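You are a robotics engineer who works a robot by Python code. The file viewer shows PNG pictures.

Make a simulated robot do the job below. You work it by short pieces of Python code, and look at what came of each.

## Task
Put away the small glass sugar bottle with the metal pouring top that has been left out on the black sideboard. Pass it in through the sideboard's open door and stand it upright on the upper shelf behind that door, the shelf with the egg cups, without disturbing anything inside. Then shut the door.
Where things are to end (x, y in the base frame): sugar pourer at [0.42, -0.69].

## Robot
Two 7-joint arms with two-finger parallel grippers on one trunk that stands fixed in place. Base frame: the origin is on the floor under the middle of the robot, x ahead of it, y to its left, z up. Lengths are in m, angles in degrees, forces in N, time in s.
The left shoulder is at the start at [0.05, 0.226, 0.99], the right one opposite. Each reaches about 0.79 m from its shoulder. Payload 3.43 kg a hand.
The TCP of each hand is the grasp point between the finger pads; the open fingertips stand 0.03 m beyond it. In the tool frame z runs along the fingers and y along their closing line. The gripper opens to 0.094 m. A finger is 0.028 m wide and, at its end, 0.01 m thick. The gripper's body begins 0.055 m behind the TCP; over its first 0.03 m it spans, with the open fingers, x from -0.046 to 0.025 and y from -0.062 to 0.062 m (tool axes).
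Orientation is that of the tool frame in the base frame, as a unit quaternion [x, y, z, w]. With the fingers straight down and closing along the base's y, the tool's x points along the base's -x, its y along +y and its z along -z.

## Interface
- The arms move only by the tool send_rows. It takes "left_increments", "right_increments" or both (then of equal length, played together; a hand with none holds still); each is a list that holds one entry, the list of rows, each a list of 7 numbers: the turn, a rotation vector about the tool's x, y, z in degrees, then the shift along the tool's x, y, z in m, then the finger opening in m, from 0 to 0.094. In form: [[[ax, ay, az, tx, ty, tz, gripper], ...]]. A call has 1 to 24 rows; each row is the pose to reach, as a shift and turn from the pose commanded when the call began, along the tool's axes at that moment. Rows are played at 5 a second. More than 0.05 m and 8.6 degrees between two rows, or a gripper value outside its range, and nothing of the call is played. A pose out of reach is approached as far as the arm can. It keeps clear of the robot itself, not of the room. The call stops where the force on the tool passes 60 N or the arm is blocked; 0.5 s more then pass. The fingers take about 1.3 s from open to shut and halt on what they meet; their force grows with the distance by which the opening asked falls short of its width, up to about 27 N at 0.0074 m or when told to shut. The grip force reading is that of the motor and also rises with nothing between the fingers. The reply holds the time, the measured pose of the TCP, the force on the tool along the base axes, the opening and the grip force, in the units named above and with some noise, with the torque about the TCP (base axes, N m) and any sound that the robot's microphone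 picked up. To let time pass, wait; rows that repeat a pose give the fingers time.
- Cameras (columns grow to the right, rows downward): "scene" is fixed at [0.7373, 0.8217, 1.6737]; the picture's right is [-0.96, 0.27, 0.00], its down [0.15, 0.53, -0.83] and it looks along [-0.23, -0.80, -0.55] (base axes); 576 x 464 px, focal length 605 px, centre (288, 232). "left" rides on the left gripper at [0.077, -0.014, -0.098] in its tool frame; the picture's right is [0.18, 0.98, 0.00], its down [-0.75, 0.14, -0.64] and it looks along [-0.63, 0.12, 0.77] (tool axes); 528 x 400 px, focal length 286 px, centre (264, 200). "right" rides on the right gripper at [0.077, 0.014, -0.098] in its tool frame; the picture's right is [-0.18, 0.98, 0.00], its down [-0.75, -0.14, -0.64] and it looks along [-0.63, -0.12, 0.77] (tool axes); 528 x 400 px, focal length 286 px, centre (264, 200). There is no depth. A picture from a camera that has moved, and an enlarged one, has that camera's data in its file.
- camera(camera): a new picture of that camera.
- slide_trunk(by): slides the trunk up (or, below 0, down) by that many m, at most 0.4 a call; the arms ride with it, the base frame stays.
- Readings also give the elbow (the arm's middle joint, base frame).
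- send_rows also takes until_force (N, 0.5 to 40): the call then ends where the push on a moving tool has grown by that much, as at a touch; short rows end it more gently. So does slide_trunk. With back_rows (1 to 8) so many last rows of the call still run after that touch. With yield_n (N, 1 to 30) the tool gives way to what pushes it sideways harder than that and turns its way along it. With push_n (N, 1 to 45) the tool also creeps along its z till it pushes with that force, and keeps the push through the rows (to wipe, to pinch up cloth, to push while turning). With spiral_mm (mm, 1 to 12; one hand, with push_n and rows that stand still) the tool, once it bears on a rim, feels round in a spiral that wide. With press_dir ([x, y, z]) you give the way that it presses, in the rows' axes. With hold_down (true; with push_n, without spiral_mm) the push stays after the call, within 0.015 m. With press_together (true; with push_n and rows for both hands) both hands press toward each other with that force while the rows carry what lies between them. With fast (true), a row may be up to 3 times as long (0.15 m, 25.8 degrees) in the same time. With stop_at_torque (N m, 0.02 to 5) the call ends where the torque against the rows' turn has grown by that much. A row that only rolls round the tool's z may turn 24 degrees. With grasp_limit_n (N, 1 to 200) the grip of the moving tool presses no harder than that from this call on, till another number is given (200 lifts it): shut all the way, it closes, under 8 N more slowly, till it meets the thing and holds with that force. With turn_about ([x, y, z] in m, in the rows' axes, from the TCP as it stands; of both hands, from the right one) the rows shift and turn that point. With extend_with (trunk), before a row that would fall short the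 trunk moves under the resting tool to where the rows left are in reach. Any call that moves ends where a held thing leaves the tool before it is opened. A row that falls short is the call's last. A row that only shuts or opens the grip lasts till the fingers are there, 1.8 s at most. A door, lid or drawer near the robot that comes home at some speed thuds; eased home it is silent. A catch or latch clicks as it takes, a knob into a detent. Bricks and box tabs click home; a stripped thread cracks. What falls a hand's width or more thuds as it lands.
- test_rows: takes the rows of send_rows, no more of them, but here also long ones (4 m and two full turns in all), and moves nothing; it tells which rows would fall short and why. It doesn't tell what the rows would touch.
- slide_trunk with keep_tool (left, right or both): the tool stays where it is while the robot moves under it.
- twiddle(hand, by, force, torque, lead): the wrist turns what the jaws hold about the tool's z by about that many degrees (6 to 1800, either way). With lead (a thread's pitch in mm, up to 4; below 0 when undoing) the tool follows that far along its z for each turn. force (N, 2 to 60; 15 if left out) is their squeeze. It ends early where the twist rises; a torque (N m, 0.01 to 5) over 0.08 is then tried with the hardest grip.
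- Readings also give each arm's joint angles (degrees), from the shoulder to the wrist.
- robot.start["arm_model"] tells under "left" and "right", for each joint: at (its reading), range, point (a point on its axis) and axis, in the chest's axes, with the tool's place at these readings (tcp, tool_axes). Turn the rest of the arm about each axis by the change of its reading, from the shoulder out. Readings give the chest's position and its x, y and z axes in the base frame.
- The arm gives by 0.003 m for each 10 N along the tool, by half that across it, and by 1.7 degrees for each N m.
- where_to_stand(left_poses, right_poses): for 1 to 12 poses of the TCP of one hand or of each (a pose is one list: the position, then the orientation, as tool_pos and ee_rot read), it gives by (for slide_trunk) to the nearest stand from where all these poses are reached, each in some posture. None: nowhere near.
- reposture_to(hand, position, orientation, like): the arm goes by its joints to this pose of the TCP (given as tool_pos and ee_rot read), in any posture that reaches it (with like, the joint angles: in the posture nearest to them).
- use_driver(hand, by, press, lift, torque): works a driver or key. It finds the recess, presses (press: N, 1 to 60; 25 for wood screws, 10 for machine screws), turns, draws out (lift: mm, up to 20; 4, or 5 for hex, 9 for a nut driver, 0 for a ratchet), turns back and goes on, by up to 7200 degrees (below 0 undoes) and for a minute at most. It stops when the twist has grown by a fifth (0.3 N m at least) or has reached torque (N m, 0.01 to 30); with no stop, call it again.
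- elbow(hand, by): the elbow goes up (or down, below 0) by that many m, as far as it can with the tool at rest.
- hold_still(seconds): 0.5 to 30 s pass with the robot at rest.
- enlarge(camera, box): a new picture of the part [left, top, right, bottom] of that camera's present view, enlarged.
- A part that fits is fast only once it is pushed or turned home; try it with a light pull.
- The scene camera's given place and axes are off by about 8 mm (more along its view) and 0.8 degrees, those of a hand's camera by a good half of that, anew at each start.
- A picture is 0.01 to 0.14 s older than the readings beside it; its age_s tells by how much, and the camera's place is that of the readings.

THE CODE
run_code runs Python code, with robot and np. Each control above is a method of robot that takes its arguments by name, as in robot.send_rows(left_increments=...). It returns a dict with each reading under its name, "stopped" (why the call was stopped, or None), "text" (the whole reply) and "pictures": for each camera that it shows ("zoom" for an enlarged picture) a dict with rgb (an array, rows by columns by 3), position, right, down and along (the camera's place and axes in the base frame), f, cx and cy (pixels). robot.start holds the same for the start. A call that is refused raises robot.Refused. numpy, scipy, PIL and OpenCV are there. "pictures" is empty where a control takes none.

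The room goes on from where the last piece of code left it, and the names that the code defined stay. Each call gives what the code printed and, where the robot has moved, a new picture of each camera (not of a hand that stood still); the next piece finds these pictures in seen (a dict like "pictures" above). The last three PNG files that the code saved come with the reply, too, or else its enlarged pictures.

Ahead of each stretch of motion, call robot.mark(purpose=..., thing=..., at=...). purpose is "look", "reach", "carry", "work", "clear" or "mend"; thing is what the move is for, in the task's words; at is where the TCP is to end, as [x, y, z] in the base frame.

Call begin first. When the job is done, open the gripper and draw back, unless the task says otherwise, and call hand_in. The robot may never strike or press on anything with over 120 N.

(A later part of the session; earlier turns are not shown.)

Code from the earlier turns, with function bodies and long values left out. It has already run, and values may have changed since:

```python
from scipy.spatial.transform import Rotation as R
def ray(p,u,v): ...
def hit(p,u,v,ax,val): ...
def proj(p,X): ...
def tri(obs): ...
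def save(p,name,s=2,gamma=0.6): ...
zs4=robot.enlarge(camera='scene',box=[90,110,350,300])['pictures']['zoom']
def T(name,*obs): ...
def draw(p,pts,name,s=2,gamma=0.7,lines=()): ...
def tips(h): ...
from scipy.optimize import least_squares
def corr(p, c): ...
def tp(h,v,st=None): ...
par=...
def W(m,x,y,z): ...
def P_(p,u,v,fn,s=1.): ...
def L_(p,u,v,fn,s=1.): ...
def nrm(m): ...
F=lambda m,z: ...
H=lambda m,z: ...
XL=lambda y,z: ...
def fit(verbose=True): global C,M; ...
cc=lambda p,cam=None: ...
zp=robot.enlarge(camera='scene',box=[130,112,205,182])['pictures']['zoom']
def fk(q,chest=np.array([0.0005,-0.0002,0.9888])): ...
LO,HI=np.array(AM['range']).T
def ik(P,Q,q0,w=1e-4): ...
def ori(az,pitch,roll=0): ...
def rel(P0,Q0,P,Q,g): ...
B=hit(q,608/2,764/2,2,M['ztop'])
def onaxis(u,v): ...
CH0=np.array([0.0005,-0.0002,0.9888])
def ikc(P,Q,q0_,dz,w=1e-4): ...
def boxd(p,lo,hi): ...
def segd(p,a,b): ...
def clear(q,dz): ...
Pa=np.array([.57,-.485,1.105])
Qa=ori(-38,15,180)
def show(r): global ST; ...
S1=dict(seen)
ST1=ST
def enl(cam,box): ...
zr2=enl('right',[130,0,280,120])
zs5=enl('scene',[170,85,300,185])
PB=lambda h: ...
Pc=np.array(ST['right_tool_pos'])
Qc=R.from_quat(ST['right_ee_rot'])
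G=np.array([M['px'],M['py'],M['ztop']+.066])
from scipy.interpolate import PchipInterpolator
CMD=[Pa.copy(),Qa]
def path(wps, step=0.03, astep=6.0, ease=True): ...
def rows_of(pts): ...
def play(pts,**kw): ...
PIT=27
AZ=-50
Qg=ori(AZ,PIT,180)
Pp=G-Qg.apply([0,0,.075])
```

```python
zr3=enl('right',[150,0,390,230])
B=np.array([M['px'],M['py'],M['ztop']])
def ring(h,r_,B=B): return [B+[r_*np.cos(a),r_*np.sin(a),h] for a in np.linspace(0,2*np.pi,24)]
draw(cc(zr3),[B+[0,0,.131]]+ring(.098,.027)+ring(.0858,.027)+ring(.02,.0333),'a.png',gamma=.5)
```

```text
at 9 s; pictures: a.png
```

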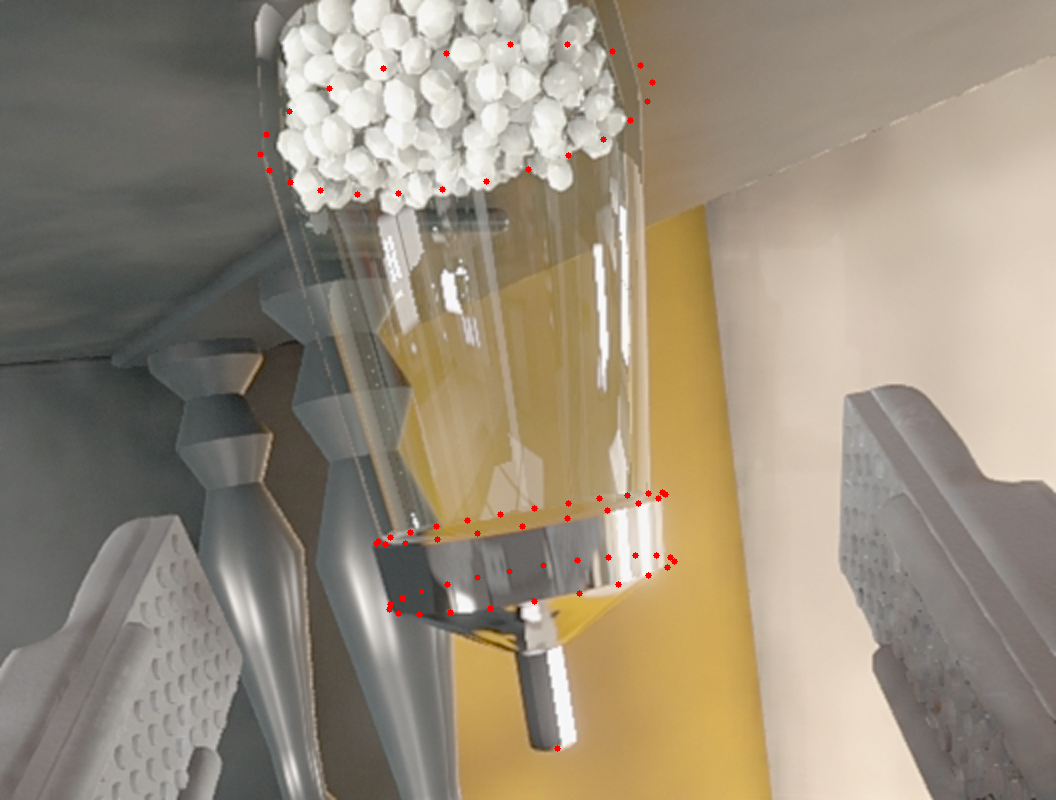

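```python
G=G+Qg.apply([0,-.001,0])
pts=list(path([[*Pp,AZ,PIT,180,.094],[*G,AZ,PIT,180,.094]],step=.022))
pts+=[np.array([*G,AZ,PIT,180,0.0])]
r=play(pts,grasp_limit_n=24)
za=enl('scene',[130,95,250,190])
```

```text
stopped None
clock 12.0
right_tool_pos [0.6585, -0.6186, 1.016]
right_ee_rot [0.359, 0.773, -0.221, 0.474]
right_force [-1.4, 0.0, -0.5]
right_ft_torque [-0.02, 0.01, 0.02]
right_grip_width 0.0594
right_gripper_force 24.4
right_joint angles [92.2, 50.9, -91.8, 47.0, 36.8, -52.3, 65.5]
right_elbow [0.2559, -0.4487, 1.0944]
chest position [0.0006, 0.0006, 1.0905]
["right joints allow a turn about the tool's z of: [120.0, -250.0]", 'trunk travel left (down, up): [-0.117, 0.15]']
aim [  0.6578  -0.6183   1.0169 -50.      27.     180.       0.    ] rot err [-0.0816 -0.0685 -0.1273]
at 12 s; pictures: scene, right, 051_zoom.png
```

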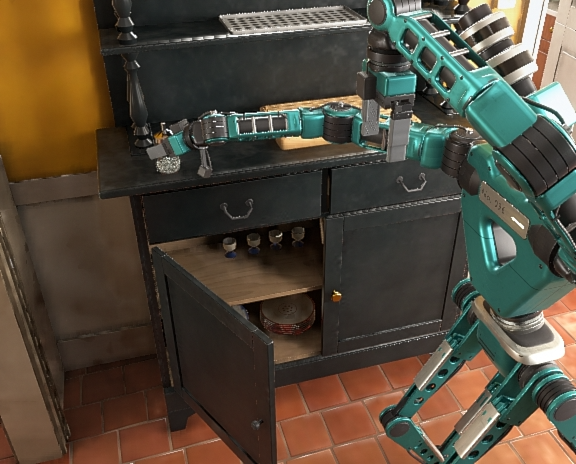

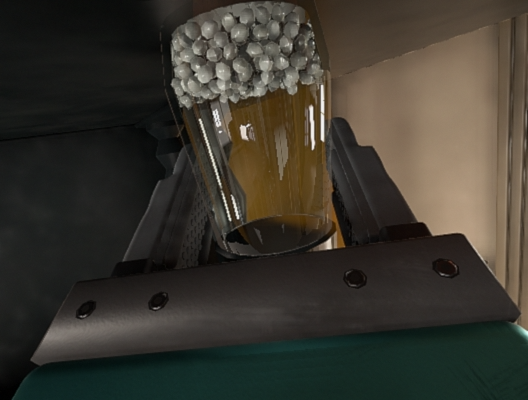

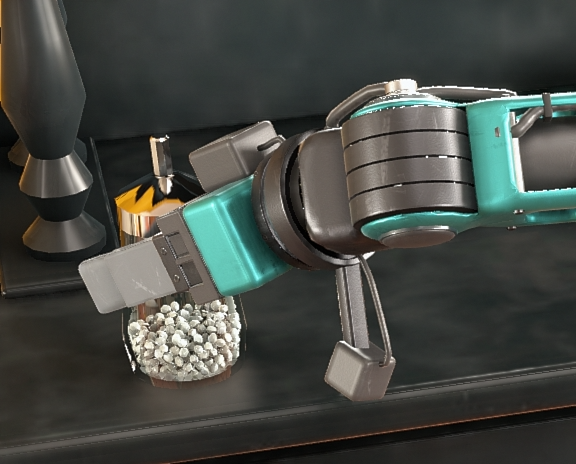

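```python
Sg=dict(seen);STg=ST
def sim(q,pts,dz,pr=1):
    q=np.array(q,float)
    for i,p in enumerate(pts):
        q,e=ikc(p[:3],ori(*p[3:6]),q,dz,w=1e-3)
        if pr and (i%pr==0 or i==len(pts)-1):
            c=clear(q,dz);print(np.round(p[:6],3),np.round(q).astype(int),'elb',np.round(fk(q,CH0+[0,0,dz])[2][3],3),'e%.3f arm %.3f %s hand %.3f %s'%(e,*c[0],*c[1]))
    return q
sim(ST1['right_joint angles'],np.r_[path([[*Pa,-38,15,180,.094],[*Pp,AZ,PIT,180,.094]]),path([[*Pp,AZ,PIT,180,.094],[*G,AZ,PIT,180,.094]])],.1,100)
print('carry')
w1=[[*G,AZ,PIT,180,0],[G[0]-.006,G[1]+.008,G[2]+.03,AZ,PIT,180,0],[.60,-.50,1.045,-50,PIT,180,0],[.565,-.45,1.0,-52,PIT,180,0],[.54,-.44,.89,-55,PIT,180,0]]
qq=sim(ST['right_joint angles'],path(w1),.1,2)
w2=[[.54,-.44,.79,-55,PIT,180,0],[.49,-.455,.66,-60,PIT,180,0],[.45,-.51,.585,-64,PIT,180,0],[.43,-.61,.57,-66,PIT,180,0],[.42,-.69,.565,-66,PIT,180,0],[.42,-.69,.538,-66,PIT,180,0]]
qq=sim(qq,path(w2),0,2)
```

```text
[  0.574  -0.492   1.1   -39.     16.    180.   ] [101  70 -92 100  25 -72  76] elb [ 0.17  -0.505  1.112] e0.000 arm 0.173 top hand 0.146 top
[  0.658  -0.618   1.017 -50.     27.    180.   ] [ 93  51 -93  47  38 -52  66] elb [ 0.257 -0.449  1.099] e0.000 arm 0.169 top hand 0.057 top
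carry
[  0.656  -0.617   1.029 -50.     27.    180.   ] [ 94  51 -92  48  37 -54  64] elb [ 0.255 -0.451  1.102] e0.000 arm 0.181 top hand 0.070 top
[  0.643  -0.594   1.047 -50.     27.    180.   ] [ 96  55 -91  58  36 -61  67] elb [ 0.241 -0.463  1.108] e0.000 arm 0.185 top hand 0.087 top
[  0.618  -0.537   1.046 -50.     27.    180.   ] [ 97  59 -92  76  33 -72  75] elb [ 0.224 -0.475  1.108] e0.000 arm 0.180 top hand 0.086 top
[  0.591  -0.486   1.041 -50.195  27.    180.   ] [ 97  60 -92  89  31 -82  82] elb [ 0.217 -0.48   1.107] e0.000 arm 0.177 top hand 0.082 top
[  0.566  -0.45    1.001 -51.95   27.    180.   ] [ 93  61 -94  98  28 -89  91] elb [ 0.217 -0.481  1.096] e0.000 arm 0.166 top hand 0.062 top
[  0.55   -0.443   0.954 -53.436  27.    180.   ] [ 88  61 -96 101  25 -90  99] elb [ 0.215 -0.482  1.081] e0.000 arm 0.152 top hand 0.054 top
[  0.541  -0.44    0.902 -54.739  27.    180.   ] [ 83  60 -99 101  21 -89 106] elb [ 0.219 -0.478  1.064] e0.000 arm 0.139 top hand 0.063 top
[  0.54  -0.44   0.89 -55.    27.   180.  ] [  81   59 -100  100   20  -89  107] elb [ 0.221 -0.476  1.059] e0.000 arm 0.136 top hand 0.060 h1
[  0.537  -0.44    0.78  -55.329  27.    180.   ] [  80   59 -100  100   20  -89  109] elb [ 0.221 -0.476  0.956] e0.000 arm 0.077 top hand 0.059 h1
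[  0.52   -0.443   0.732 -57.021  27.    180.   ] [  75   58 -102   98   16  -89  116] elb [ 0.221 -0.473  0.939] e0.000 arm 0.079 top hand 0.084 drawers
[  0.5    -0.45    0.682 -59.043  27.    180.   ] [  69   57 -104   96   14  -88  123] elb [ 0.22  -0.469  0.919] e0.000 arm 0.083 top hand 0.105 drawers
[  0.478  -0.465   0.633 -61.249  27.    180.   ] [  64   55 -106   91   11  -85  129] elb [ 0.217 -0.465  0.9  ] e0.000 arm 0.088 top hand 0.137 drawers
[  0.455  -0.499   0.591 -63.542  27.    180.   ] [  58   55 -108   85   10  -80  135] elb [ 0.207 -0.465  0.885] e0.000 arm 0.092 top hand 0.130 shelf
[  0.441  -0.545   0.577 -65.075  27.    180.   ] [  57   58 -108   80    9  -74  136] elb [ 0.195 -0.473  0.886] e0.000 arm 0.084 top hand 0.100 shelf
[  0.431  -0.603   0.571 -65.986  27.    180.   ] [  55   60 -109   72    8  -65  137] elb [ 0.183 -0.481  0.889] e0.000 arm 0.076 top hand 0.090 shelf
[  0.422  -0.67    0.568 -66.     27.    180.   ] [  53   61 -109   61    8  -52  138] elb [ 0.176 -0.484  0.887] e0.000 arm 0.073 drawers hand 0.087 shelf
[  0.42   -0.69    0.551 -66.     27.    180.   ] [  50   58 -110   51    8  -46  140] elb [ 0.183 -0.473  0.871] e0.000 arm 0.068 drawers hand 0.070 shelf
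[  0.42   -0.69    0.538 -66.     27.    180.   ] [  48   55 -110   47    7  -45  142] elb [ 0.187 -0.465  0.859] e0.000 arm 0.074 drawers hand 0.057 shelf
at 12 s; pictures: none, as the robot has not moved
```

```python
def ike(P,Q,q0_,dz,ez):
    def r(q):
        p,o,pts=fk(q,CH0+[0,0,dz]);return np.r_[p-P,0.2*(o*Q.inv()).as_rotvec(),.05*(pts[3][2]-ez),1e-5*np.radians(q-q0_)]
    return least_squares(r,np.clip(q0_,LO+.01,HI-.01),bounds=(LO,HI),x_scale=30).x
w1=[[*G,AZ,PIT,180,0],[G[0]-.006,G[1]+.008,G[2]+.03,AZ,PIT,180,0],[.605,-.51,1.047,-51,PIT,180,0],[.565,-.455,1.01,-54,PIT,180,0],[.545,-.445,.92,-57,PIT,180,0]]
qq=sim(ST['right_joint angles'],path(w1),.1,0)
e0=fk(qq,CH0+[0,0,.1])[2][3]
w2=[[.545,-.445,.82,-57,PIT,180,0],[.49,-.455,.66,-62,PIT,180,0],[.45,-.51,.585,-65,PIT,180,0],[.43,-.61,.57,-67,PIT,180,0],[.42,-.69,.565,-67,PIT,180,0],[.42,-.69,.538,-67,PIT,180,0]]
for d in np.arange(0,.25,.03):
    qq=ike(np.array(w1[-1][:3]),ori(*w1[-1][3:6]),qq,.1,e0[2]-d);print(round(d,2),np.round(qq),fk(qq,CH0+[0,0,.1])[2][3],clear(qq,.1)[0])
    if round(d,2) in(.18,.21): sim(qq,path(w2),0,4)
```

```text
0.0 [ 85.  59. -98.  99.  23. -91. 104.] [ 0.2229 -0.476   1.0695] (np.float64(0.14496948583671143), 'top')
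0.03 [ 73.  59. -82.  99.  18. -94.  98.] [ 0.2167 -0.4761  1.0395] (np.float64(0.12041257683875681), 'top')
0.06 [ 61.  57. -67.  99.  12. -95.  92.] [ 0.2114 -0.4718  1.0095] (np.float64(0.10225100879060242), 'top')
0.09 [ 51.  54. -54.  99.   6. -96.  86.] [ 0.2069 -0.4631  0.9795] (np.float64(0.09502937779763379), 'top')
0.12 [ 44.  50. -41.  99.  -0. -97.  79.] [ 0.2034 -0.4492  0.9495] (np.float64(0.10284009305215587), 'top')
0.15 [ 37.  44. -30.  99.  -7. -96.  71.] [ 0.2011 -0.4292  0.9195] (np.float64(0.12283728516615078), 'top')
0.18 [ 33.  36. -20.  99. -15. -94.  63.] [ 0.2005 -0.4004  0.8895] (np.float64(0.1537243637696354), 'top')
[  0.542  -0.445   0.81  -57.288  27.    180.   ] [ 31  36 -20  99 -16 -94  64] elb [ 0.196 -0.4    0.786] e0.000 arm 0.177 drawers hand 0.050 h1
[  0.509  -0.45    0.707 -60.384  27.    180.   ] [ 19  36 -21  96 -22 -87  77] elb [ 0.149 -0.396  0.757] e0.000 arm 0.181 drawers hand 0.090 drawers
[  0.466  -0.479   0.61  -63.784  27.    180.   ] [  9  35 -22  87 -27 -78  91] elb [ 0.108 -0.396  0.743] e0.000 arm 0.178 h2 hand 0.154 drawers
[  0.436  -0.574   0.573 -66.649  27.    180.   ] [  5  41 -17  76 -25 -65  97] elb [ 0.091 -0.421  0.759] e0.000 arm 0.144 h2 hand 0.093 shelf
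[  0.42   -0.69    0.565 -67.     27.    180.   ] [ 10  47 -16  55 -21 -45  98] elb [ 0.106 -0.443  0.783] e0.000 arm 0.086 rdoor hand 0.085 shelf
[  0.42   -0.69    0.538 -67.     27.    180.   ] [ 14  43 -17  46 -27 -41 103] elb [ 0.123 -0.429  0.774] e0.000 arm 0.092 rdoor hand 0.057 shelf
0.21 [ 29.  26.  -9.  99. -25. -91.  52.] [ 0.2029 -0.3558  0.8595] (np.float64(0.2038959256516502), 'top')
[  0.542  -0.445   0.81  -57.288  27.    180.   ] [ 28  26  -9  99 -25 -90  54] elb [ 0.197 -0.355  0.755] e0.000 arm 0.222 drawers hand 0.050 h1
[  0.509  -0.45    0.707 -60.384  27.    180.   ] [ 15  25  -9  96 -31 -82  67] elb [ 0.142 -0.35   0.726] e0.000 arm 0.228 drawers hand 0.090 drawers
[  0.466  -0.479   0.61  -63.784  27.    180.   ] [  6  25  -8  87 -36 -72  81] elb [ 0.098 -0.351  0.715] e0.000 arm 0.222 h2 hand 0.154 drawers
[  0.436  -0.574   0.573 -66.649  27.    180.   ] [  3  31  -3  76 -33 -60  87] elb [ 0.085 -0.382  0.73 ] e0.000 arm 0.179 drawers hand 0.093 shelf
[  0.42   -0.69    0.565 -67.     27.    180.   ] [  9  39   0  55 -29 -42  88] elb [ 0.105 -0.418  0.759] e0.000 arm 0.093 rdoor hand 0.085 shelf
[  0.42   -0.69    0.538 -67.     27.    180.   ] [ 12  37  -2  46 -35 -37  94] elb [ 0.122 -0.408  0.756] e0.000 arm 0.097 rdoor hand 0.057 shelf
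0.24 [ 30.   5.   9.  99. -41. -79.  35.] [ 0.2168 -0.2577  0.8358] (np.float64(0.2562358982692583), 'top')
at 12 s; pictures: none, as the robot has not moved
```

```python
robot.mark(purpose='carry',thing='sugar pourer',at=[.42,-.69,.538])
w1=[[*G,AZ,PIT,180,0],[G[0]-.004,G[1]+.006,G[2]+.028,AZ,PIT,180,0],[.60,-.51,1.047,-51,PIT,180,0],[.558,-.452,1.01,-54,PIT,180,0],[.535,-.44,.92,-57,PIT,180,0]]
r=play(path(w1,step=.028))
```

```text
stopped None
clock 15.2
right_tool_pos [0.5356, -0.4406, 0.9186]
right_ee_rot [0.407, 0.749, -0.251, 0.459]
right_force [0.0, 0.0, -3.6]
right_ft_torque [-0.02, -0.03, 0.01]
right_grip_width 0.0597
right_gripper_force 24.1
right_joint angles [85.6, 59.7, -99.9, 101.6, 23.4, -92.7, 105.8]
right_elbow [0.2203, -0.4771, 1.0729]
chest position [0.0004, -0.0005, 1.0887]
["right joints allow a turn about the tool's z of: [150.0, -290.0]", 'trunk travel left (down, up): [-0.117, 0.15]']
aim [  0.535  -0.44    0.92  -57.     27.    180.      0.   ] rot err [ 0.1703 -0.0752 -0.0658]
at 15 s; pictures: scene, right
```

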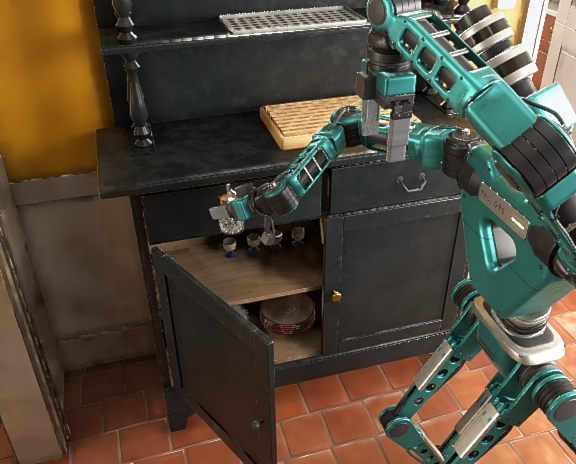

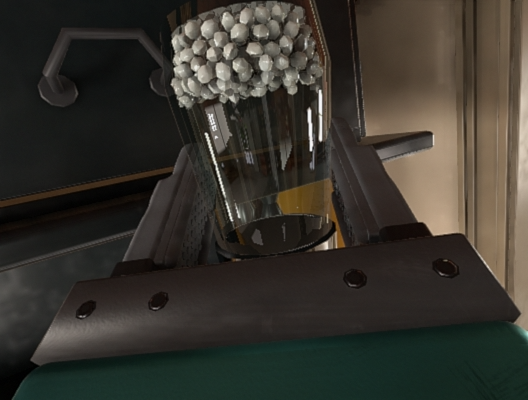

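```python
r=robot.elbow(hand='right',by=-.18);show(r)
if not r['stopped'] and r['right_elbow'][1]>-.44 and np.linalg.norm(np.array(r['right_tool_pos'])-CMD[0])<.01:
    r=robot.slide_trunk(by=-.1);show(r);CMD[0]=CMD[0]-[0,0,.1]
```

```text
stopped None
clock 17.3
right_tool_pos [0.5354, -0.4408, 0.9188]
right_ee_rot [0.406, 0.75, -0.25, 0.458]
right_force [0.1, 0.2, -1.5]
right_ft_torque [-0.04, -0.03, -0.01]
right_grip_width 0.0597
right_gripper_force 23.6
right_joint angles [32.3, 39.3, -23.0, 101.6, -12.9, -96.4, 65.9]
right_elbow [0.1946, -0.4135, 0.9001]
chest position [-0.0001, -0.0, 1.0903]
['trunk travel left (down, up): [-0.117, 0.15]']
stopped None
clock 19.0
right_tool_pos [0.5359, -0.4421, 0.8203]
right_ee_rot [0.407, 0.75, -0.25, 0.459]
right_force [0.5, 0.7, -1.9]
right_ft_torque [0.0, 0.02, 0.03]
right_grip_width 0.0597
right_gripper_force 24.1
right_joint angles [32.2, 38.9, -22.4, 101.7, -13.4, -96.3, 65.4]
right_elbow [0.1927, -0.4087, 0.7959]
chest position [-0.0008, 0.0006, 0.9893]
['trunk travel left (down, up): [-0.017, 0.25]']
at 19 s; pictures: scene, right, left
```

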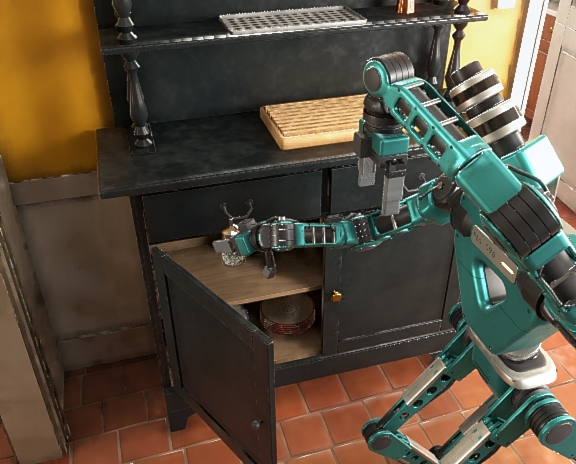

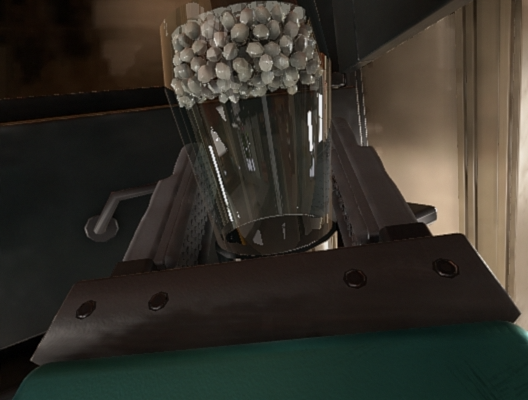

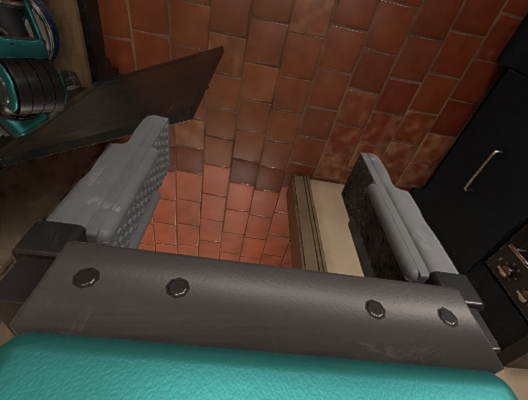

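```python
w2=[[*CMD[0],-57,PIT,180,0],[.49,-.45,.68,-62,PIT,180,0],[.462,-.48,.605,-66,PIT,180,0],[.445,-.53,.582,-68,PIT,180,0]]
pts=path(w2,step=.033)
t=robot.test_rows(right_increments=[rows_of(list(pts)+[[.42,-.69,.56,-70,PIT,180,0],[.42,-.69,.525,-70,PIT,180,0]])])['text'];print(t)
if 'every row' in t: r=play(pts)
```

```text
every row is in reach
stopped None
clock 21.6
right_tool_pos [0.4459, -0.5329, 0.5811]
right_ee_rot [0.477, 0.709, -0.292, 0.43]
right_force [-0.1, 0.7, -2.0]
right_ft_torque [-0.01, 0.01, -0.01]
right_grip_width 0.0595
right_gripper_force 24.4
right_joint angles [8.2, 39.3, -22.1, 79.4, -24.5, -73.3, 97.3]
right_elbow [0.1035, -0.4109, 0.7537]
chest position [-0.0007, 0.0005, 0.989]
["right joints allow a turn about the tool's z of: [110.0, -310.0]", 'trunk travel left (down, up): [-0.017, 0.25]']
aim [  0.445  -0.53    0.582 -68.     27.    180.      0.   ] rot err [ 0.098   0.3792 -0.1967]
at 22 s; pictures: scene, right
```

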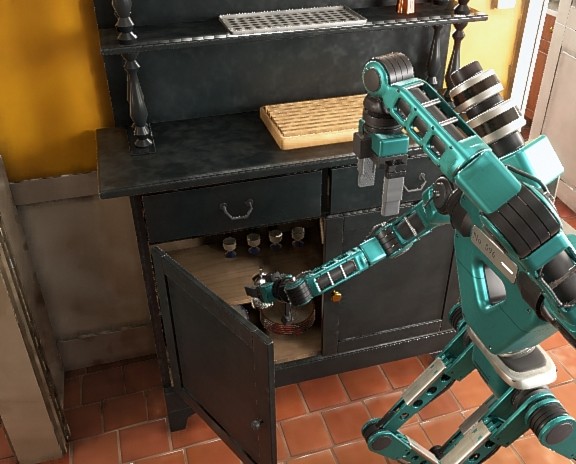

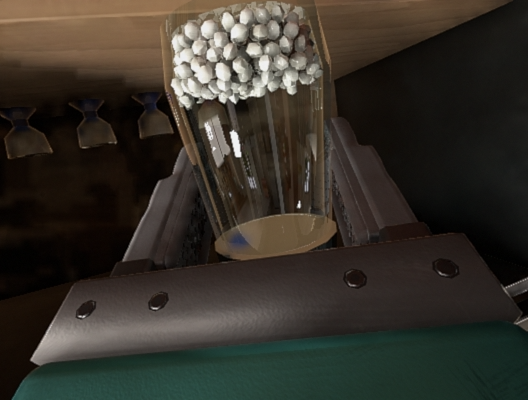

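```python
zr4=enl('right',[0,60,190,190]);save(zr4,'a.png',2,.45)
p=dict(seen['right']);p['cam']='right'
for (u,v),(a,b) in zip(((727,667),(824,651),(921,638)),((148,97),(86,104),(15,112))):
    print(tri([(cc(zs4),u/2,v/2),(cc(p),a,b)]))
print('shelf/side line',hit(cc(p),340,77,0,M['xs']),hit(cc(p),505,2,0,M['xs']))
```

```text
(array([ 0.3967, -0.8571,  0.4793]), [0.0008282545962392386, 0.0008282545962392836])
(array([ 0.3192, -0.8561,  0.479 ]), [0.00038714474831228396, 0.00038714474831238175])
(array([ 0.2417, -0.8508,  0.4792]), [4.286245842575192e-05, 4.2862458425792346e-05])
shelf/side line [ 0.7384 -0.9202  0.4744] [ 0.7384 -0.634   0.4743]
at 22 s; pictures: a.png
```

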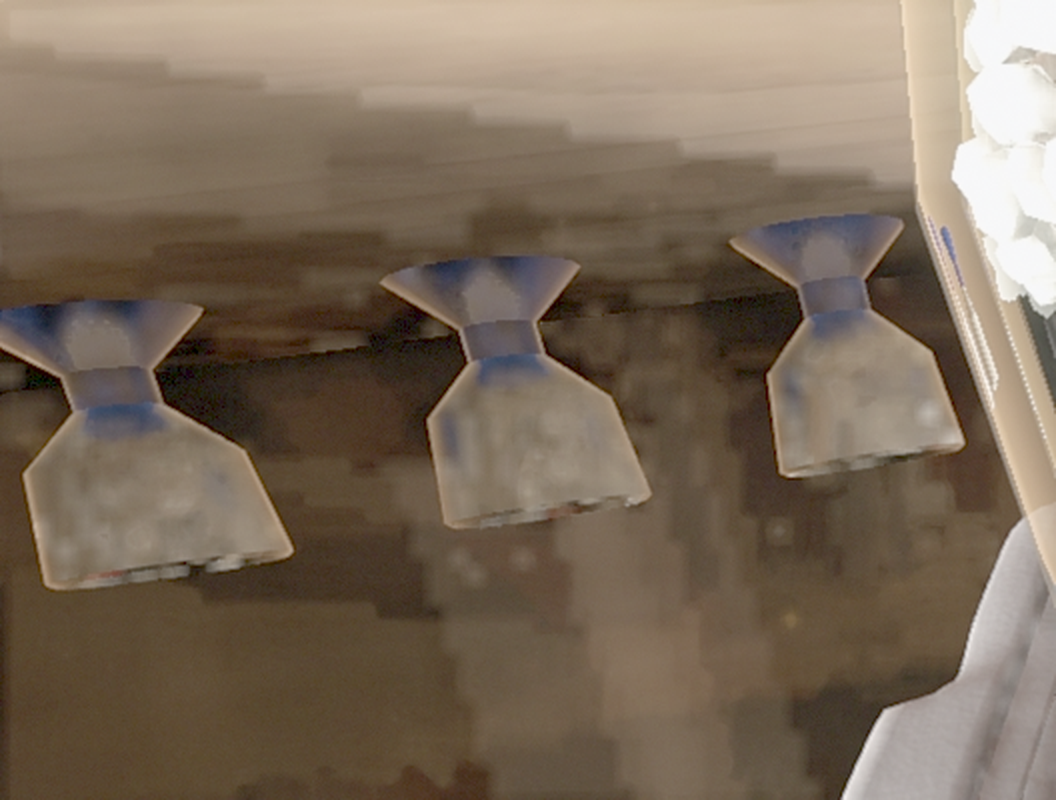

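```python
T_=[.4195,-.688]
r=play(path([[*CMD[0],-68,PIT,180,0],[.428,-.63,.573,-70,PIT,180,0],[*T_,.557,-70,PIT,180,0]],step=.028))
if not r['stopped']:
    r=play([[*T_,z,-70,PIT,180,0] for z in np.arange(.554,.531,-.0025)],until_force=3)
```

```text
stopped None
clock 23.6
right_tool_pos [0.4202, -0.6896, 0.5577]
right_ee_rot [0.489, 0.699, -0.298, 0.429]
right_force [0.8, -0.4, -2.0]
right_ft_torque [0.01, 0.02, -0.01]
right_grip_width 0.0595
right_gripper_force 23.9
right_joint angles [13.5, 45.4, -18.9, 50.9, -22.0, -46.4, 100.9]
right_elbow [0.1193, -0.4404, 0.7796]
chest position [-0.0007, 0.0004, 0.9893]
["right joints allow a turn about the tool's z of: [340.0, -310.0]", 'trunk travel left (down, up): [-0.017, 0.25]']
aim [  0.4195  -0.688    0.557  -70.      27.     180.       0.    ] rot err [-0.213   0.0408  0.0815]
stopped stopped in row 8 (right hand): the force on the tool changed by as much as was asked; the commanded pose now lies on the row's line, as far along as the tool got
clock 25.7
right_tool_pos [0.4208, -0.6896, 0.5426]
right_ee_rot [0.488, 0.699, -0.299, 0.429]
right_force [0.7, -0.5, 0.4]
right_ft_torque [-0.03, 0.01, 0.01]
right_grip_width 0.0595
right_gripper_force 23.9
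right_joint angles [15.5, 43.2, -19.7, 45.7, -25.4, -43.9, 103.3]
right_elbow [0.1283, -0.4299, 0.777]
chest position [-0.0008, 0.0006, 0.9893]
["right joints allow a turn about the tool's z of: [110.0, -310.0]", 'trunk travel left (down, up): [-0.017, 0.249]', "stopped in row 8 (right hand): the force on the tool changed by as much as was asked; the commanded pose now lies on the row's line, as far along as the tool got"]
aim [  0.4195  -0.688    0.5315 -70.      27.     180.       0.    ] rot err [-0.182  -0.0496 -0.0475]
at 26 s; pictures: scene, right
```

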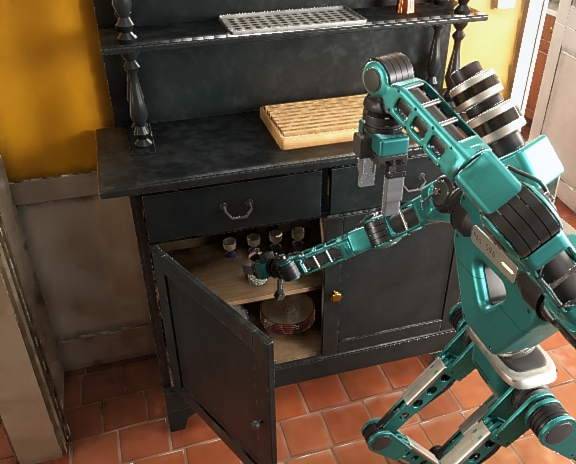

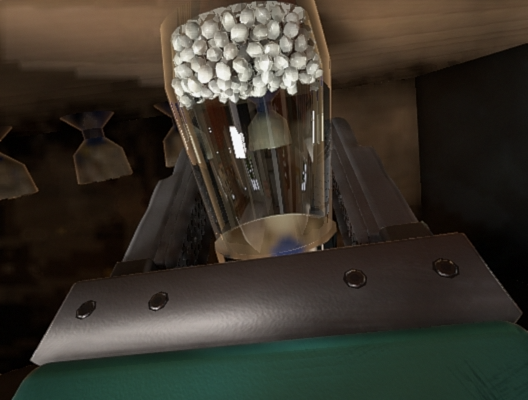

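```python
HG=np.array([.7366,-.579,0]);TH0=np.degrees(np.arctan2(M['fy']-M['hy'],M['hx']-M['fx']));print(TH0)
FP=np.array([[x,y,z] for x in(-.014,.014) for y,z in((-.009,.03),(.009,.03),(-.014,.005),(.014,.005),(-.015,-.015),(.015,-.015))])
def doorpose(th,gap=0.,rr=.42,zc=.705):
    t=np.radians(th);u=np.array([-np.cos(t),np.sin(t),0]);n=np.array([np.sin(t),np.cos(t),0])
    az=np.interp(th,[4,65],[-88,-82]);pi=np.interp(th,[4,65],[40,70]);Q=ori(az,pi,180)
    tip=Q.apply([0,0,.03]);s=-(Q.apply(FP)@n).min()
    P=HG+u*(rr-tip@u)+n*(s+gap);P[2]=zc-tip[2]
    return [*P,az,pi,180,0.]
cur=[*CMD[0],-70,PIT,180,.094]
d0=doorpose(TH0,.03)
w3=[cur,[.397,-.624,.562,-70,PIT,180,.094],[.385,-.53,.595,-68,30,180,.094]]
w4=[w3[-1],[.44,-.39,.70,-65,45,180,.05],[.50,-.28,.80,-70,60,180,.0],[d0[0]-.02,d0[1]-.02,.812,-79,68,180,0],[d0[0],d0[1],.78,*d0[3:]],d0]
qq=sim(ST['right_joint angles'],path(w3+w4[1:],step=.04),0,2)
print('push');arc=[doorpose(t) for t in np.linspace(TH0,0,9)]
qq=sim(qq,arc,0,1)
print(robot.test_rows(right_increments=[rows_of(w3[1:]+w4[1:]+arc)])['text'])
```

```text
65.19940839717623
[  0.415  -0.678   0.546 -70.     27.    180.   ] [ 12  44 -19  52 -24 -48 103] elb [ 0.115 -0.433  0.775] e0.000 arm 0.100 rdoor hand 0.065 shelf
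[  0.396  -0.617   0.564 -69.98   27.024 180.   ] [  0  46 -16  74 -22 -63 102] elb [ 0.071 -0.441  0.774] e0.000 arm 0.116 h2 hand 0.083 shelf
[  0.386  -0.545   0.588 -68.375  29.263 180.   ] [ -6  46 -16  92 -20 -75 100] elb [ 0.049 -0.441  0.773] e0.000 arm 0.110 h2 hand 0.102 rdoor
[  0.394  -0.483   0.624 -66.789  33.623 180.   ] [ -4  44 -17 104 -16 -86  93] elb [ 0.056 -0.434  0.767] e0.000 arm 0.119 h2 hand 0.124 rdoor
[  0.421  -0.426   0.67  -65.357  40.441 180.   ] [  6  40 -19 110  -9 -99  84] elb [ 0.096 -0.417  0.756] e0.000 arm 0.150 h2 hand 0.141 drawers
[  0.449  -0.371   0.718 -65.202  47.435 180.   ] [  19   33  -21  111   -5 -112   78] elb [ 0.154 -0.387  0.752] e0.000 arm 0.190 drawers hand 0.170 drawers
[  0.475  -0.32    0.774 -67.457  54.897 180.   ] [  29   -2    1  107  -39 -115   44] elb [ 0.215 -0.214  0.733] e0.000 arm 0.333 top hand 0.195 h1
[  0.51   -0.267   0.803 -70.946  61.344 180.   ] [  41  -17    7   95  -51 -115   44] elb [ 0.257 -0.142  0.781] e0.000 arm 0.372 top hand 0.250 h1
[  0.562  -0.207   0.811 -76.822  66.421 180.   ] [  54  -21   11   73  -51 -114   60] elb [ 0.291 -0.119  0.836] e0.000 arm 0.391 top hand 0.317 h1
[  0.6    -0.169   0.776 -82.     70.    180.   ] [  61  -22   17   52  -48 -107   76] elb [ 0.309 -0.118  0.869] e0.000 arm 0.391 top hand 0.364 h1
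[  0.6    -0.169   0.733 -82.     70.    180.   ] [  58  -21   17   50  -47 -102   79] elb [ 0.302 -0.12   0.854] e0.000 arm 0.389 top hand 0.371 h1
push
[  0.572  -0.181   0.733 -82.     70.    180.   ] [  51  -23   15   63  -49 -106   73] elb [ 0.282 -0.113  0.826] e0.000 arm 0.395 top hand 0.359 h1
[  0.518  -0.207   0.732 -82.782  66.09  180.   ] [  39  -23    9   83  -52 -111   66] elb [ 0.242 -0.11   0.782] e0.000 arm 0.399 top hand 0.333 h1
[  0.47   -0.239   0.732 -83.584  62.082 180.   ] [  29  -21    6   97  -55 -112   60] elb [ 0.207 -0.117  0.752] e0.000 arm 0.397 top hand 0.303 h1
[  0.426  -0.278   0.73  -84.385  58.074 180.   ] [  22  -18    5  108  -57 -113   55] elb [ 0.176 -0.132  0.728] e0.000 arm 0.374 h1 hand 0.273 h1
[  0.389  -0.323   0.729 -85.187  54.065 180.   ] [  16  -14    7  117  -56 -111   50] elb [ 0.149 -0.154  0.71 ] e0.000 arm 0.342 top hand 0.229 h1
[  0.359  -0.373   0.728 -85.989  50.057 180.   ] [  11  -10   11  123  -53 -108   47] elb [ 0.125 -0.179  0.697] e0.000 arm 0.303 top hand 0.184 h1
[  0.336  -0.428   0.727 -86.79   46.049 180.   ] [   7   -5   18  125  -48 -103   45] elb [ 0.107 -0.207  0.69 ] e0.000 arm 0.261 top hand 0.130 drawers
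[  0.321  -0.486   0.725 -87.592  42.041 180.   ] [  5   1  25 123 -43 -97  44] elb [ 0.096 -0.238  0.688] e0.000 arm 0.216 top hand 0.076 drawers
[  0.316  -0.547   0.724 -88.     40.    180.   ] [  6   7  32 117 -37 -92  43] elb [ 0.097 -0.271  0.691] e0.000 arm 0.166 top hand 0.023 rdoor
every row is in reach
at 26 s; pictures: scene
```

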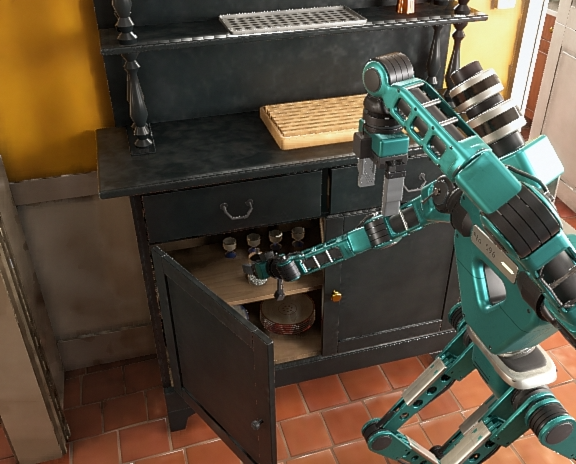

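```python
def doorpose(th,gap=0.,rr=.45,zc=.69):
    t=np.radians(th);u=np.array([-np.cos(t),np.sin(t),0]);n=np.array([np.sin(t),np.cos(t),0])
    az=np.interp(th,[4,35,65],[-72,-62,-70]);pi=np.interp(th,[4,65],[30,42]);Q=ori(az,pi,180)
    tip=Q.apply([0,0,.03]);s=-(Q.apply(FP)@n).min()
    P=HG+u*(rr-tip@u)+n*(s+gap);P[2]=zc-tip[2]
    return [*P,az,pi,180,0.]
def doorclear(p,th):
    t=np.radians(th);u=np.array([-np.cos(t),np.sin(t),0]);n=np.array([np.sin(t),np.cos(t),0]);g=p[6]/2
    fing=[[x,s*(g+.014),z] for x in(-.014,.014) for s in(-1,1) for z in(.03,.01,-.01,-.03)]
    body=[[x,y,z] for x in(-.046,.025) for y in(-.062,-.03,0,.03,.062) for z in(-.055,-.1,-.15)]+[[x,y,z] for x in(.06,.1) for y in(0,.03) for z in(-.09,-.125)]
    f=lambda pts:min(boxd(np.array([(a-HG)@u,(a-HG)@n,a[2]]),[0,-.017,.19],[.496,0,.743]) for a in np.array(p[:3])+ori(*p[3:6]).apply(pts))
    return round(f(fing),3),round(f(body),3)
d0=doorpose(TH0,.012)
w3=[cur,[.397,-.624,.56,-70,PIT,180,.094],[.385,-.53,.585,-68,28,180,.094]]
w4=[w3[-1],[.41,-.30,.66,-66,36,180,.02],doorpose(TH0,-.075,.525,.725),doorpose(TH0,-.02,.535,.735),doorpose(TH0,.025,.51,.725),doorpose(TH0,.025,.465,.697),d0]
pp=path(w3+w4[1:],step=.04)
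qq=sim(ST['right_joint angles'],pp,0,2)
print([doorclear(p,TH0) for p in path(w4,step=.02)])
print('push');ths=np.linspace(TH0,0,9);arc=[doorpose(t) for t in ths]
qq=sim(qq,arc,0,1);print([doorclear(p,t) for p,t in zip(arc,ths)])
print(robot.test_rows(right_increments=[rows_of(w3[1:]+w4[1:]+arc)])['text'])
```

```text
[  0.415  -0.678   0.546 -70.     27.    180.   ] [ 12  44 -19  52 -24 -48 103] elb [ 0.114 -0.433  0.775] e0.000 arm 0.101 rdoor hand 0.065 shelf
[  0.395  -0.616   0.562 -69.966  27.011 180.   ] [  0  46 -17  74 -22 -62 103] elb [ 0.071 -0.44   0.773] e0.000 arm 0.117 h2 hand 0.081 shelf
[  0.385  -0.542   0.581 -68.219  27.81  180.   ] [ -5  45 -17  91 -23 -75 101] elb [ 0.05  -0.436  0.768] e0.000 arm 0.116 h2 hand 0.102 rdoor
[  0.388  -0.469   0.603 -67.23   29.484 180.   ] [ -4  41 -20 101 -25 -86  97] elb [ 0.053 -0.418  0.753] e0.000 arm 0.137 h2 hand 0.125 rdoor
[  0.396  -0.397   0.626 -66.46   32.236 180.   ] [  1  34 -25 108 -27 -97  92] elb [ 0.072 -0.389  0.733] e0.000 arm 0.174 h2 hand 0.181 rdoor
[  0.406  -0.325   0.651 -66.034  35.133 180.   ] [   8   26  -31  110  -30 -107   87] elb [ 0.104 -0.349  0.716] e0.000 arm 0.225 h2 hand 0.233 drawers
[  0.417  -0.253   0.68  -66.547  37.707 180.   ] [  13   13  -33  109  -38 -115   80] elb [ 0.134 -0.283  0.702] e0.000 arm 0.291 h2 hand 0.291 drawers
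[  0.429  -0.179   0.714 -68.525  40.434 180.   ] [  15   -8  -28  103  -56 -115   70] elb [ 0.147 -0.174  0.705] e0.000 arm 0.362 h2 hand 0.347 h1
[  0.449  -0.116   0.742 -69.965  41.966 180.   ] [  21  -22  -26   93  -65 -115   70] elb [ 0.168 -0.105  0.735] e0.000 arm 0.405 h2 hand 0.401 h1
[  0.506  -0.075   0.755 -70.     42.    180.   ] [  36  -23  -26   73  -55 -115   79] elb [ 0.227 -0.099  0.775] e0.005 arm 0.406 top hand 0.434 h1
[  0.565  -0.1     0.728 -70.     42.    180.   ] [  46  -21  -21   55  -48 -106   86] elb [ 0.264 -0.111  0.805] e0.000 arm 0.397 top hand 0.416 h1
[  0.563  -0.139   0.71  -70.     42.    180.   ] [  41  -16  -21   61  -47 -105   83] elb [ 0.256 -0.135  0.783] e0.000 arm 0.384 top hand 0.382 h1
[(np.float64(0.217), np.float64(0.21)), (np.float64(0.214), np.float64(0.204)), (np.float64(0.209), np.float64(0.196)), (np.float64(0.204), np.float64(0.187)), (np.float64(0.198), np.float64(0.179)), (np.float64(0.192), np.float64(0.17)), (np.float64(0.186), np.float64(0.161)), (np.float64(0.179), np.float64(0.152)), (np.float64(0.173), np.float64(0.142)), (np.float64(0.166), np.float64(0.133)), (np.float64(0.158), np.float64(0.123)), (np.float64(0.15), np.float64(0.113)), (np.float64(0.142), np.float64(0.104)), (np.float64(0.134), np.float64(0.094)), (np.float64(0.125), np.float64(0.084)), (np.float64(0.116), np.float64(0.074)), (np.float64(0.107), np.float64(0.063)), (np.float64(0.097), np.float64(0.056)), (np.float64(0.088), np.float64(0.054)), (np.float64(0.079), np.float64(0.053)), (np.float64(0.069), np.float64(0.057)), (np.float64(0.06), np.float64(0.065)), (np.float64(0.05), np.float64(0.076)), (np.float64(0.041), np.float64(0.086)), (np.float64(0.034), np.float64(0.096)), (np.float64(0.03), np.float64(0.105)), (np.float64(0.031), np.float64(0.11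)), (np.float64(0.027), np.float64(0.107)), (np.float64(0.018), np.float64(0.1)), (np.float64(0.022), np.float64(0.091)), (np.float64(0.028), np.float64(0.08)), (np.float64(0.028), np.float64(0.061)), (np.float64(0.024), np.float64(0.046)), (np.float64(0.016), np.float64(0.04)), (np.float64(0.01), np.float64(0.036))]
push
[  0.552  -0.144   0.71  -70.     42.    180.   ] [  39  -15  -22   66  -48 -106   82] elb [ 0.247 -0.14   0.772] e0.000 arm 0.382 top hand 0.377 h1
[  0.493  -0.174   0.709 -67.88   40.436 180.   ] [  26   -9  -26   88  -50 -111   74] elb [ 0.197 -0.171  0.727] e0.000 arm 0.369 top hand 0.346 h1
[  0.44   -0.211   0.709 -65.707  38.833 180.   ] [  15   -2  -27  105  -50 -112   69] elb [ 0.148 -0.208  0.701] e0.000 arm 0.342 h2 hand 0.313 h1
[  0.393  -0.255   0.708 -63.533  37.229 180.   ] [   6    6  -26  119  -49 -111   66] elb [ 0.098 -0.25   0.689] e0.000 arm 0.311 h2 hand 0.280 drawers
[  0.353  -0.305   0.707 -62.774  35.626 180.   ] [  -4   14  -21  129  -46 -108   66] elb [ 0.047 -0.292  0.692] e0.000 arm 0.273 h2 hand 0.230 drawers
[  0.322  -0.359   0.707 -65.403  34.023 180.   ] [ -13   19  -12  134  -41 -104   68] elb [ 0.004 -0.323  0.704] e0.000 arm 0.241 h2 hand 0.179 drawers
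[  0.298  -0.418   0.706 -68.032  32.42  180.   ] [-21  24   0 135 -35 -97  70] elb [-0.033 -0.347  0.722] e0.000 arm 0.212 h2 hand 0.121 rdoor
[  0.284  -0.48    0.705 -70.661  30.816 180.   ] [-27  26  12 132 -28 -90  71] elb [-0.055 -0.364  0.739] e0.000 arm 0.190 h2 hand 0.059 rdoor
[  0.279  -0.545   0.705 -72.     30.    180.   ] [-30  30  23 126 -20 -82  71] elb [-0.063 -0.382  0.754] e0.000 arm 0.166 h2 hand 0.000 rdoor
[(np.float64(0.0), np.float64(0.036)), (np.float64(0.0), np.float64(0.037)), (np.float64(0.0), np.float64(0.036)), (np.float64(0.0), np.float64(0.035)), (np.float64(0.0), np.float64(0.035)), (np.float64(0.0), np.float64(0.038)), (np.float64(0.0), np.float64(0.044)), (np.float64(0.0), np.float64(0.051)), (np.float64(0.0), np.float64(0.056))]
right hand would fall short: row 4, 5, 6, 7 (row 4: the arm would meet the robot's body; short by 0.086 m and 2.0 degrees; another posture of the arm reaches the last pose; with extend_with the robot looks for a place from which the rows are in reach)
at 26 s; pictures: scene
```

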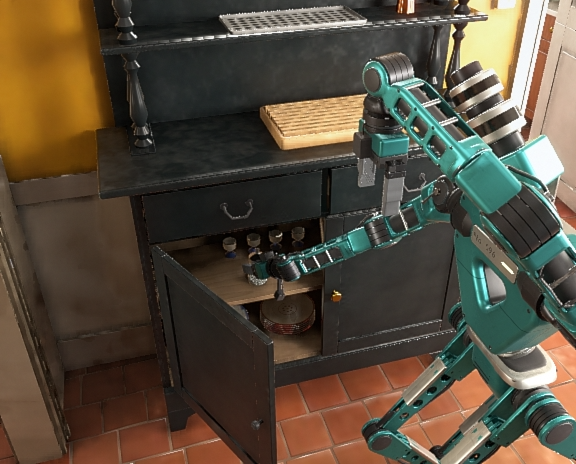

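```python
def doorpose(th,gap=0.,rr=.35,zc=.708):
    t=np.radians(th);u=np.array([-np.cos(t),np.sin(t),0]);n=np.array([np.sin(t),np.cos(t),0])
    az=np.interp(th,[4,35,65],[-70,-58,-70]);pi=np.interp(th,[4,35,65],[38,50,64]);Q=ori(az,pi,180)
    tip=Q.apply([0,0,.03]);s=-(Q.apply(FP)@n).min()
    P=HG+u*(rr-tip@u)+n*(s+gap);P[2]=zc-tip[2]
    return [*P,az,pi,180,0.]
d0=doorpose(TH0,.015);d1=doorpose(TH0,.03);print(np.array(d0))
w4=[w3[-1],[.42,-.42,.69,-55,36,180,.04],[.49,-.33,.805,-42,46,180,0],[.575,-.275,.822,-46,55,180,0],[d1[0],d1[1],.795,-60,62,180,0],d0]
pp=path(w3+w4[1:],step=.04)
qq=sim(ST['right_joint angles'],pp,0,2)
print([tuple(map(float,doorclear(p,TH0))) for p in path(w4,step=.02)])
print('push');ths=np.linspace(TH0,0,9);arc=[doorpose(t) for t in ths]
qq=sim(qq,arc,0,1);print([tuple(map(float,doorclear(p,t))) for p,t in zip(arc,ths)])
print(robot.test_rows(right_increments=[rows_of(w3[1:]+w4[1:]+arc)])['text'])
```

```text
[  0.6119  -0.2366   0.735  -70.      64.     180.       0.    ]
[  0.415  -0.678   0.546 -70.     27.    180.   ] [ 12  44 -19  52 -24 -48 103] elb [ 0.115 -0.433  0.775] e0.000 arm 0.101 rdoor hand 0.065 shelf
[  0.396  -0.617   0.562 -69.984  27.008 180.   ] [  1  46 -17  74 -22 -62 103] elb [ 0.072 -0.44   0.773] e0.000 arm 0.117 h2 hand 0.081 shelf
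[  0.385  -0.543   0.58  -68.466  27.761 180.   ] [ -5  45 -17  90 -23 -75 101] elb [ 0.05  -0.435  0.767] e0.000 arm 0.117 h2 hand 0.102 rdoor
[  0.392  -0.484   0.618 -64.122  30.235 180.   ] [ -5  45 -18 104 -20 -83  95] elb [ 0.049 -0.435  0.768] e0.000 arm 0.117 h2 hand 0.124 rdoor
[  0.414  -0.433   0.676 -56.766  34.82  180.   ] [  0  46 -18 115 -12 -91  84] elb [ 0.068 -0.44   0.773] e0.000 arm 0.116 h2 hand 0.125 drawers
[  0.439  -0.387   0.735 -49.51   39.141 180.   ] [ 10  44 -19 122  -3 -99  73] elb [ 0.108 -0.434  0.774] e0.000 arm 0.139 h2 hand 0.135 h1
[  0.473  -0.347   0.792 -42.852  43.825 180.   ] [  25   39  -22  121    5 -108   63] elb [ 0.17  -0.413  0.781] e0.000 arm 0.164 drawers hand 0.146 h1
[  0.526  -0.305   0.815 -42.947  49.832 180.   ] [  40   29  -26  107    6 -113   60] elb [ 0.239 -0.366  0.795] e0.000 arm 0.211 drawers hand 0.188 h1
[  0.586  -0.266   0.821 -47.431  56.345 180.   ] [  53   18  -29   86    5 -112   62] elb [ 0.294 -0.31   0.826] e0.000 arm 0.258 top hand 0.232 h1
[  0.625  -0.231   0.8   -58.34   61.496 180.   ] [  61    8  -29   62    2 -108   71] elb [ 0.323 -0.256  0.857] e0.000 arm 0.302 top hand 0.279 h1
[  0.617  -0.234   0.75  -67.999  63.76  180.   ] [  58    6  -28   57    0 -106   80] elb [ 0.317 -0.247  0.843] e0.000 arm 0.312 top hand 0.290 h1
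[  0.612  -0.237   0.735 -70.     64.    180.   ] [  56    6  -27   57    0 -106   82] elb [ 0.312 -0.248  0.835] e0.000 arm 0.312 top hand 0.292 h1
[(0.218, 0.211), (0.215, 0.207), (0.209, 0.201), (0.202, 0.192), (0.195, 0.183), (0.187, 0.173), (0.179, 0.164), (0.171, 0.154), (0.163, 0.145), (0.155, 0.138), (0.146, 0.134), (0.137, 0.127), (0.127, 0.121), (0.118, 0.117), (0.11, 0.114), (0.102, 0.112), (0.091, 0.108), (0.078, 0.104), (0.065, 0.101), (0.053, 0.102), (0.047, 0.1), (0.046, 0.097), (0.045, 0.097), (0.039, 0.096), (0.038, 0.093), (0.037, 0.088), (0.031, 0.075), (0.027, 0.056), (0.019, 0.039), (0.014, 0.031)]
push
[  0.598  -0.243   0.735 -70.     64.    180.   ] [  53    8  -27   63    0 -108   82] elb [ 0.303 -0.258  0.822] e0.000 arm 0.306 top hand 0.285 h1
[  0.552  -0.264   0.734 -66.82   60.29  180.   ] [  44   15  -28   83    0 -114   80] elb [ 0.268 -0.294  0.787] e0.000 arm 0.283 drawers hand 0.261 h1
[  0.509  -0.292   0.733 -63.56   56.486 180.   ] [  31   12  -17   98  -14 -115   67] elb [ 0.222 -0.286  0.745] e0.000 arm 0.291 drawers hand 0.231 h1
[  0.47   -0.325   0.732 -60.3    52.683 180.   ] [  23   19  -15  109  -13 -114   63] elb [ 0.18 -0.32  0.73] e0.000 arm 0.257 drawers hand 0.197 h1
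[  0.438  -0.363   0.731 -58.929  49.071 180.   ] [  14   25  -10  117  -12 -111   62] elb [ 0.138 -0.35   0.725] e0.000 arm 0.227 drawers hand 0.169 h1
[  0.414  -0.404   0.73  -62.084  45.916 180.   ] [   8   29   -5  121  -12 -108   63] elb [ 0.106 -0.371  0.727] e0.000 arm 0.203 h2 hand 0.133 drawers
[  0.395  -0.448   0.728 -65.239  42.761 180.   ] [   2   32    1  121  -11 -103   64] elb [ 0.078 -0.388  0.732] e0.000 arm 0.177 h2 hand 0.091 drawers
[  0.383  -0.496   0.727 -68.394  39.606 180.   ] [ -3  35   7 119 -11 -98  65] elb [ 0.059 -0.401  0.74 ] e0.000 arm 0.158 h2 hand 0.052 drawers
[  0.379  -0.546   0.726 -70.     38.    180.   ] [ -5  37  14 114  -9 -92  64] elb [ 0.048 -0.414  0.749] e0.000 arm 0.141 h2 hand 0.034 drawers
[(0.0, 0.03), (0.0, 0.026), (0.0, 0.022), (0.0, 0.018), (0.0, 0.013), (0.0, 0.014), (0.0, 0.032), (0.0, 0.052), (0.0, 0.06)]
every row is in reach
at 26 s; pictures: scene
```

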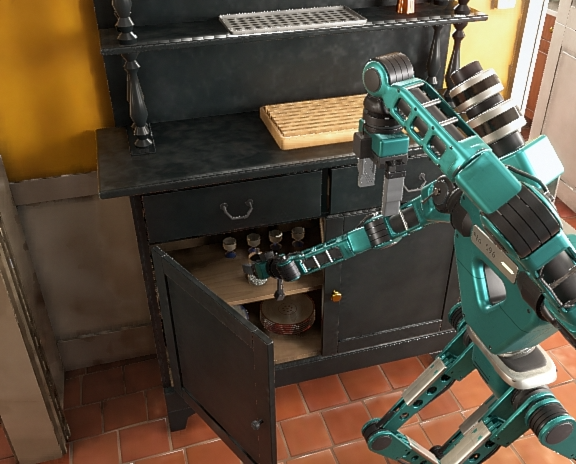

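```python
robot.mark(purpose='clear',thing='sugar pourer',at=w3[-1][:3])
r=play([np.array(cur)]+list(path(w3,step=.03)))
zb=enl('scene',[200,215,320,315]);print(hit(cc(zb),0,0,2,.477))
Bs=np.array([.42,-.69,.477])
draw(cc(zb),[Bs+[0,0,.131]]+ring(.098,.027,Bs)+ring(0,.03,Bs),'a.png',gamma=.55)
```

```text
stopped None
clock 27.9
right_tool_pos [0.3843, -0.5307, 0.584]
right_ee_rot [0.482, 0.707, -0.291, 0.428]
right_force [0.3, -0.7, 0.1]
right_ft_torque [0.0, -0.01, 0.02]
right_grip_width 0.0936
right_gripper_force 0.0
right_joint angles [-5.3, 43.5, -17.1, 92.3, -23.8, -76.8, 100.4]
right_elbow [0.0511, -0.431, 0.7647]
chest position [0.0011, -0.0018, 0.99]
["right joints allow a turn about the tool's z of: [110.0, -310.0]", 'trunk travel left (down, up): [-0.017, 0.249]']
aim [  0.385  -0.53    0.585 -68.     28.    180.      0.094] rot err [ 0.4388 -0.336   0.3041]
[ 0.5457 -1.1525  0.477 ]
at 28 s; pictures: scene, right, a.png
```

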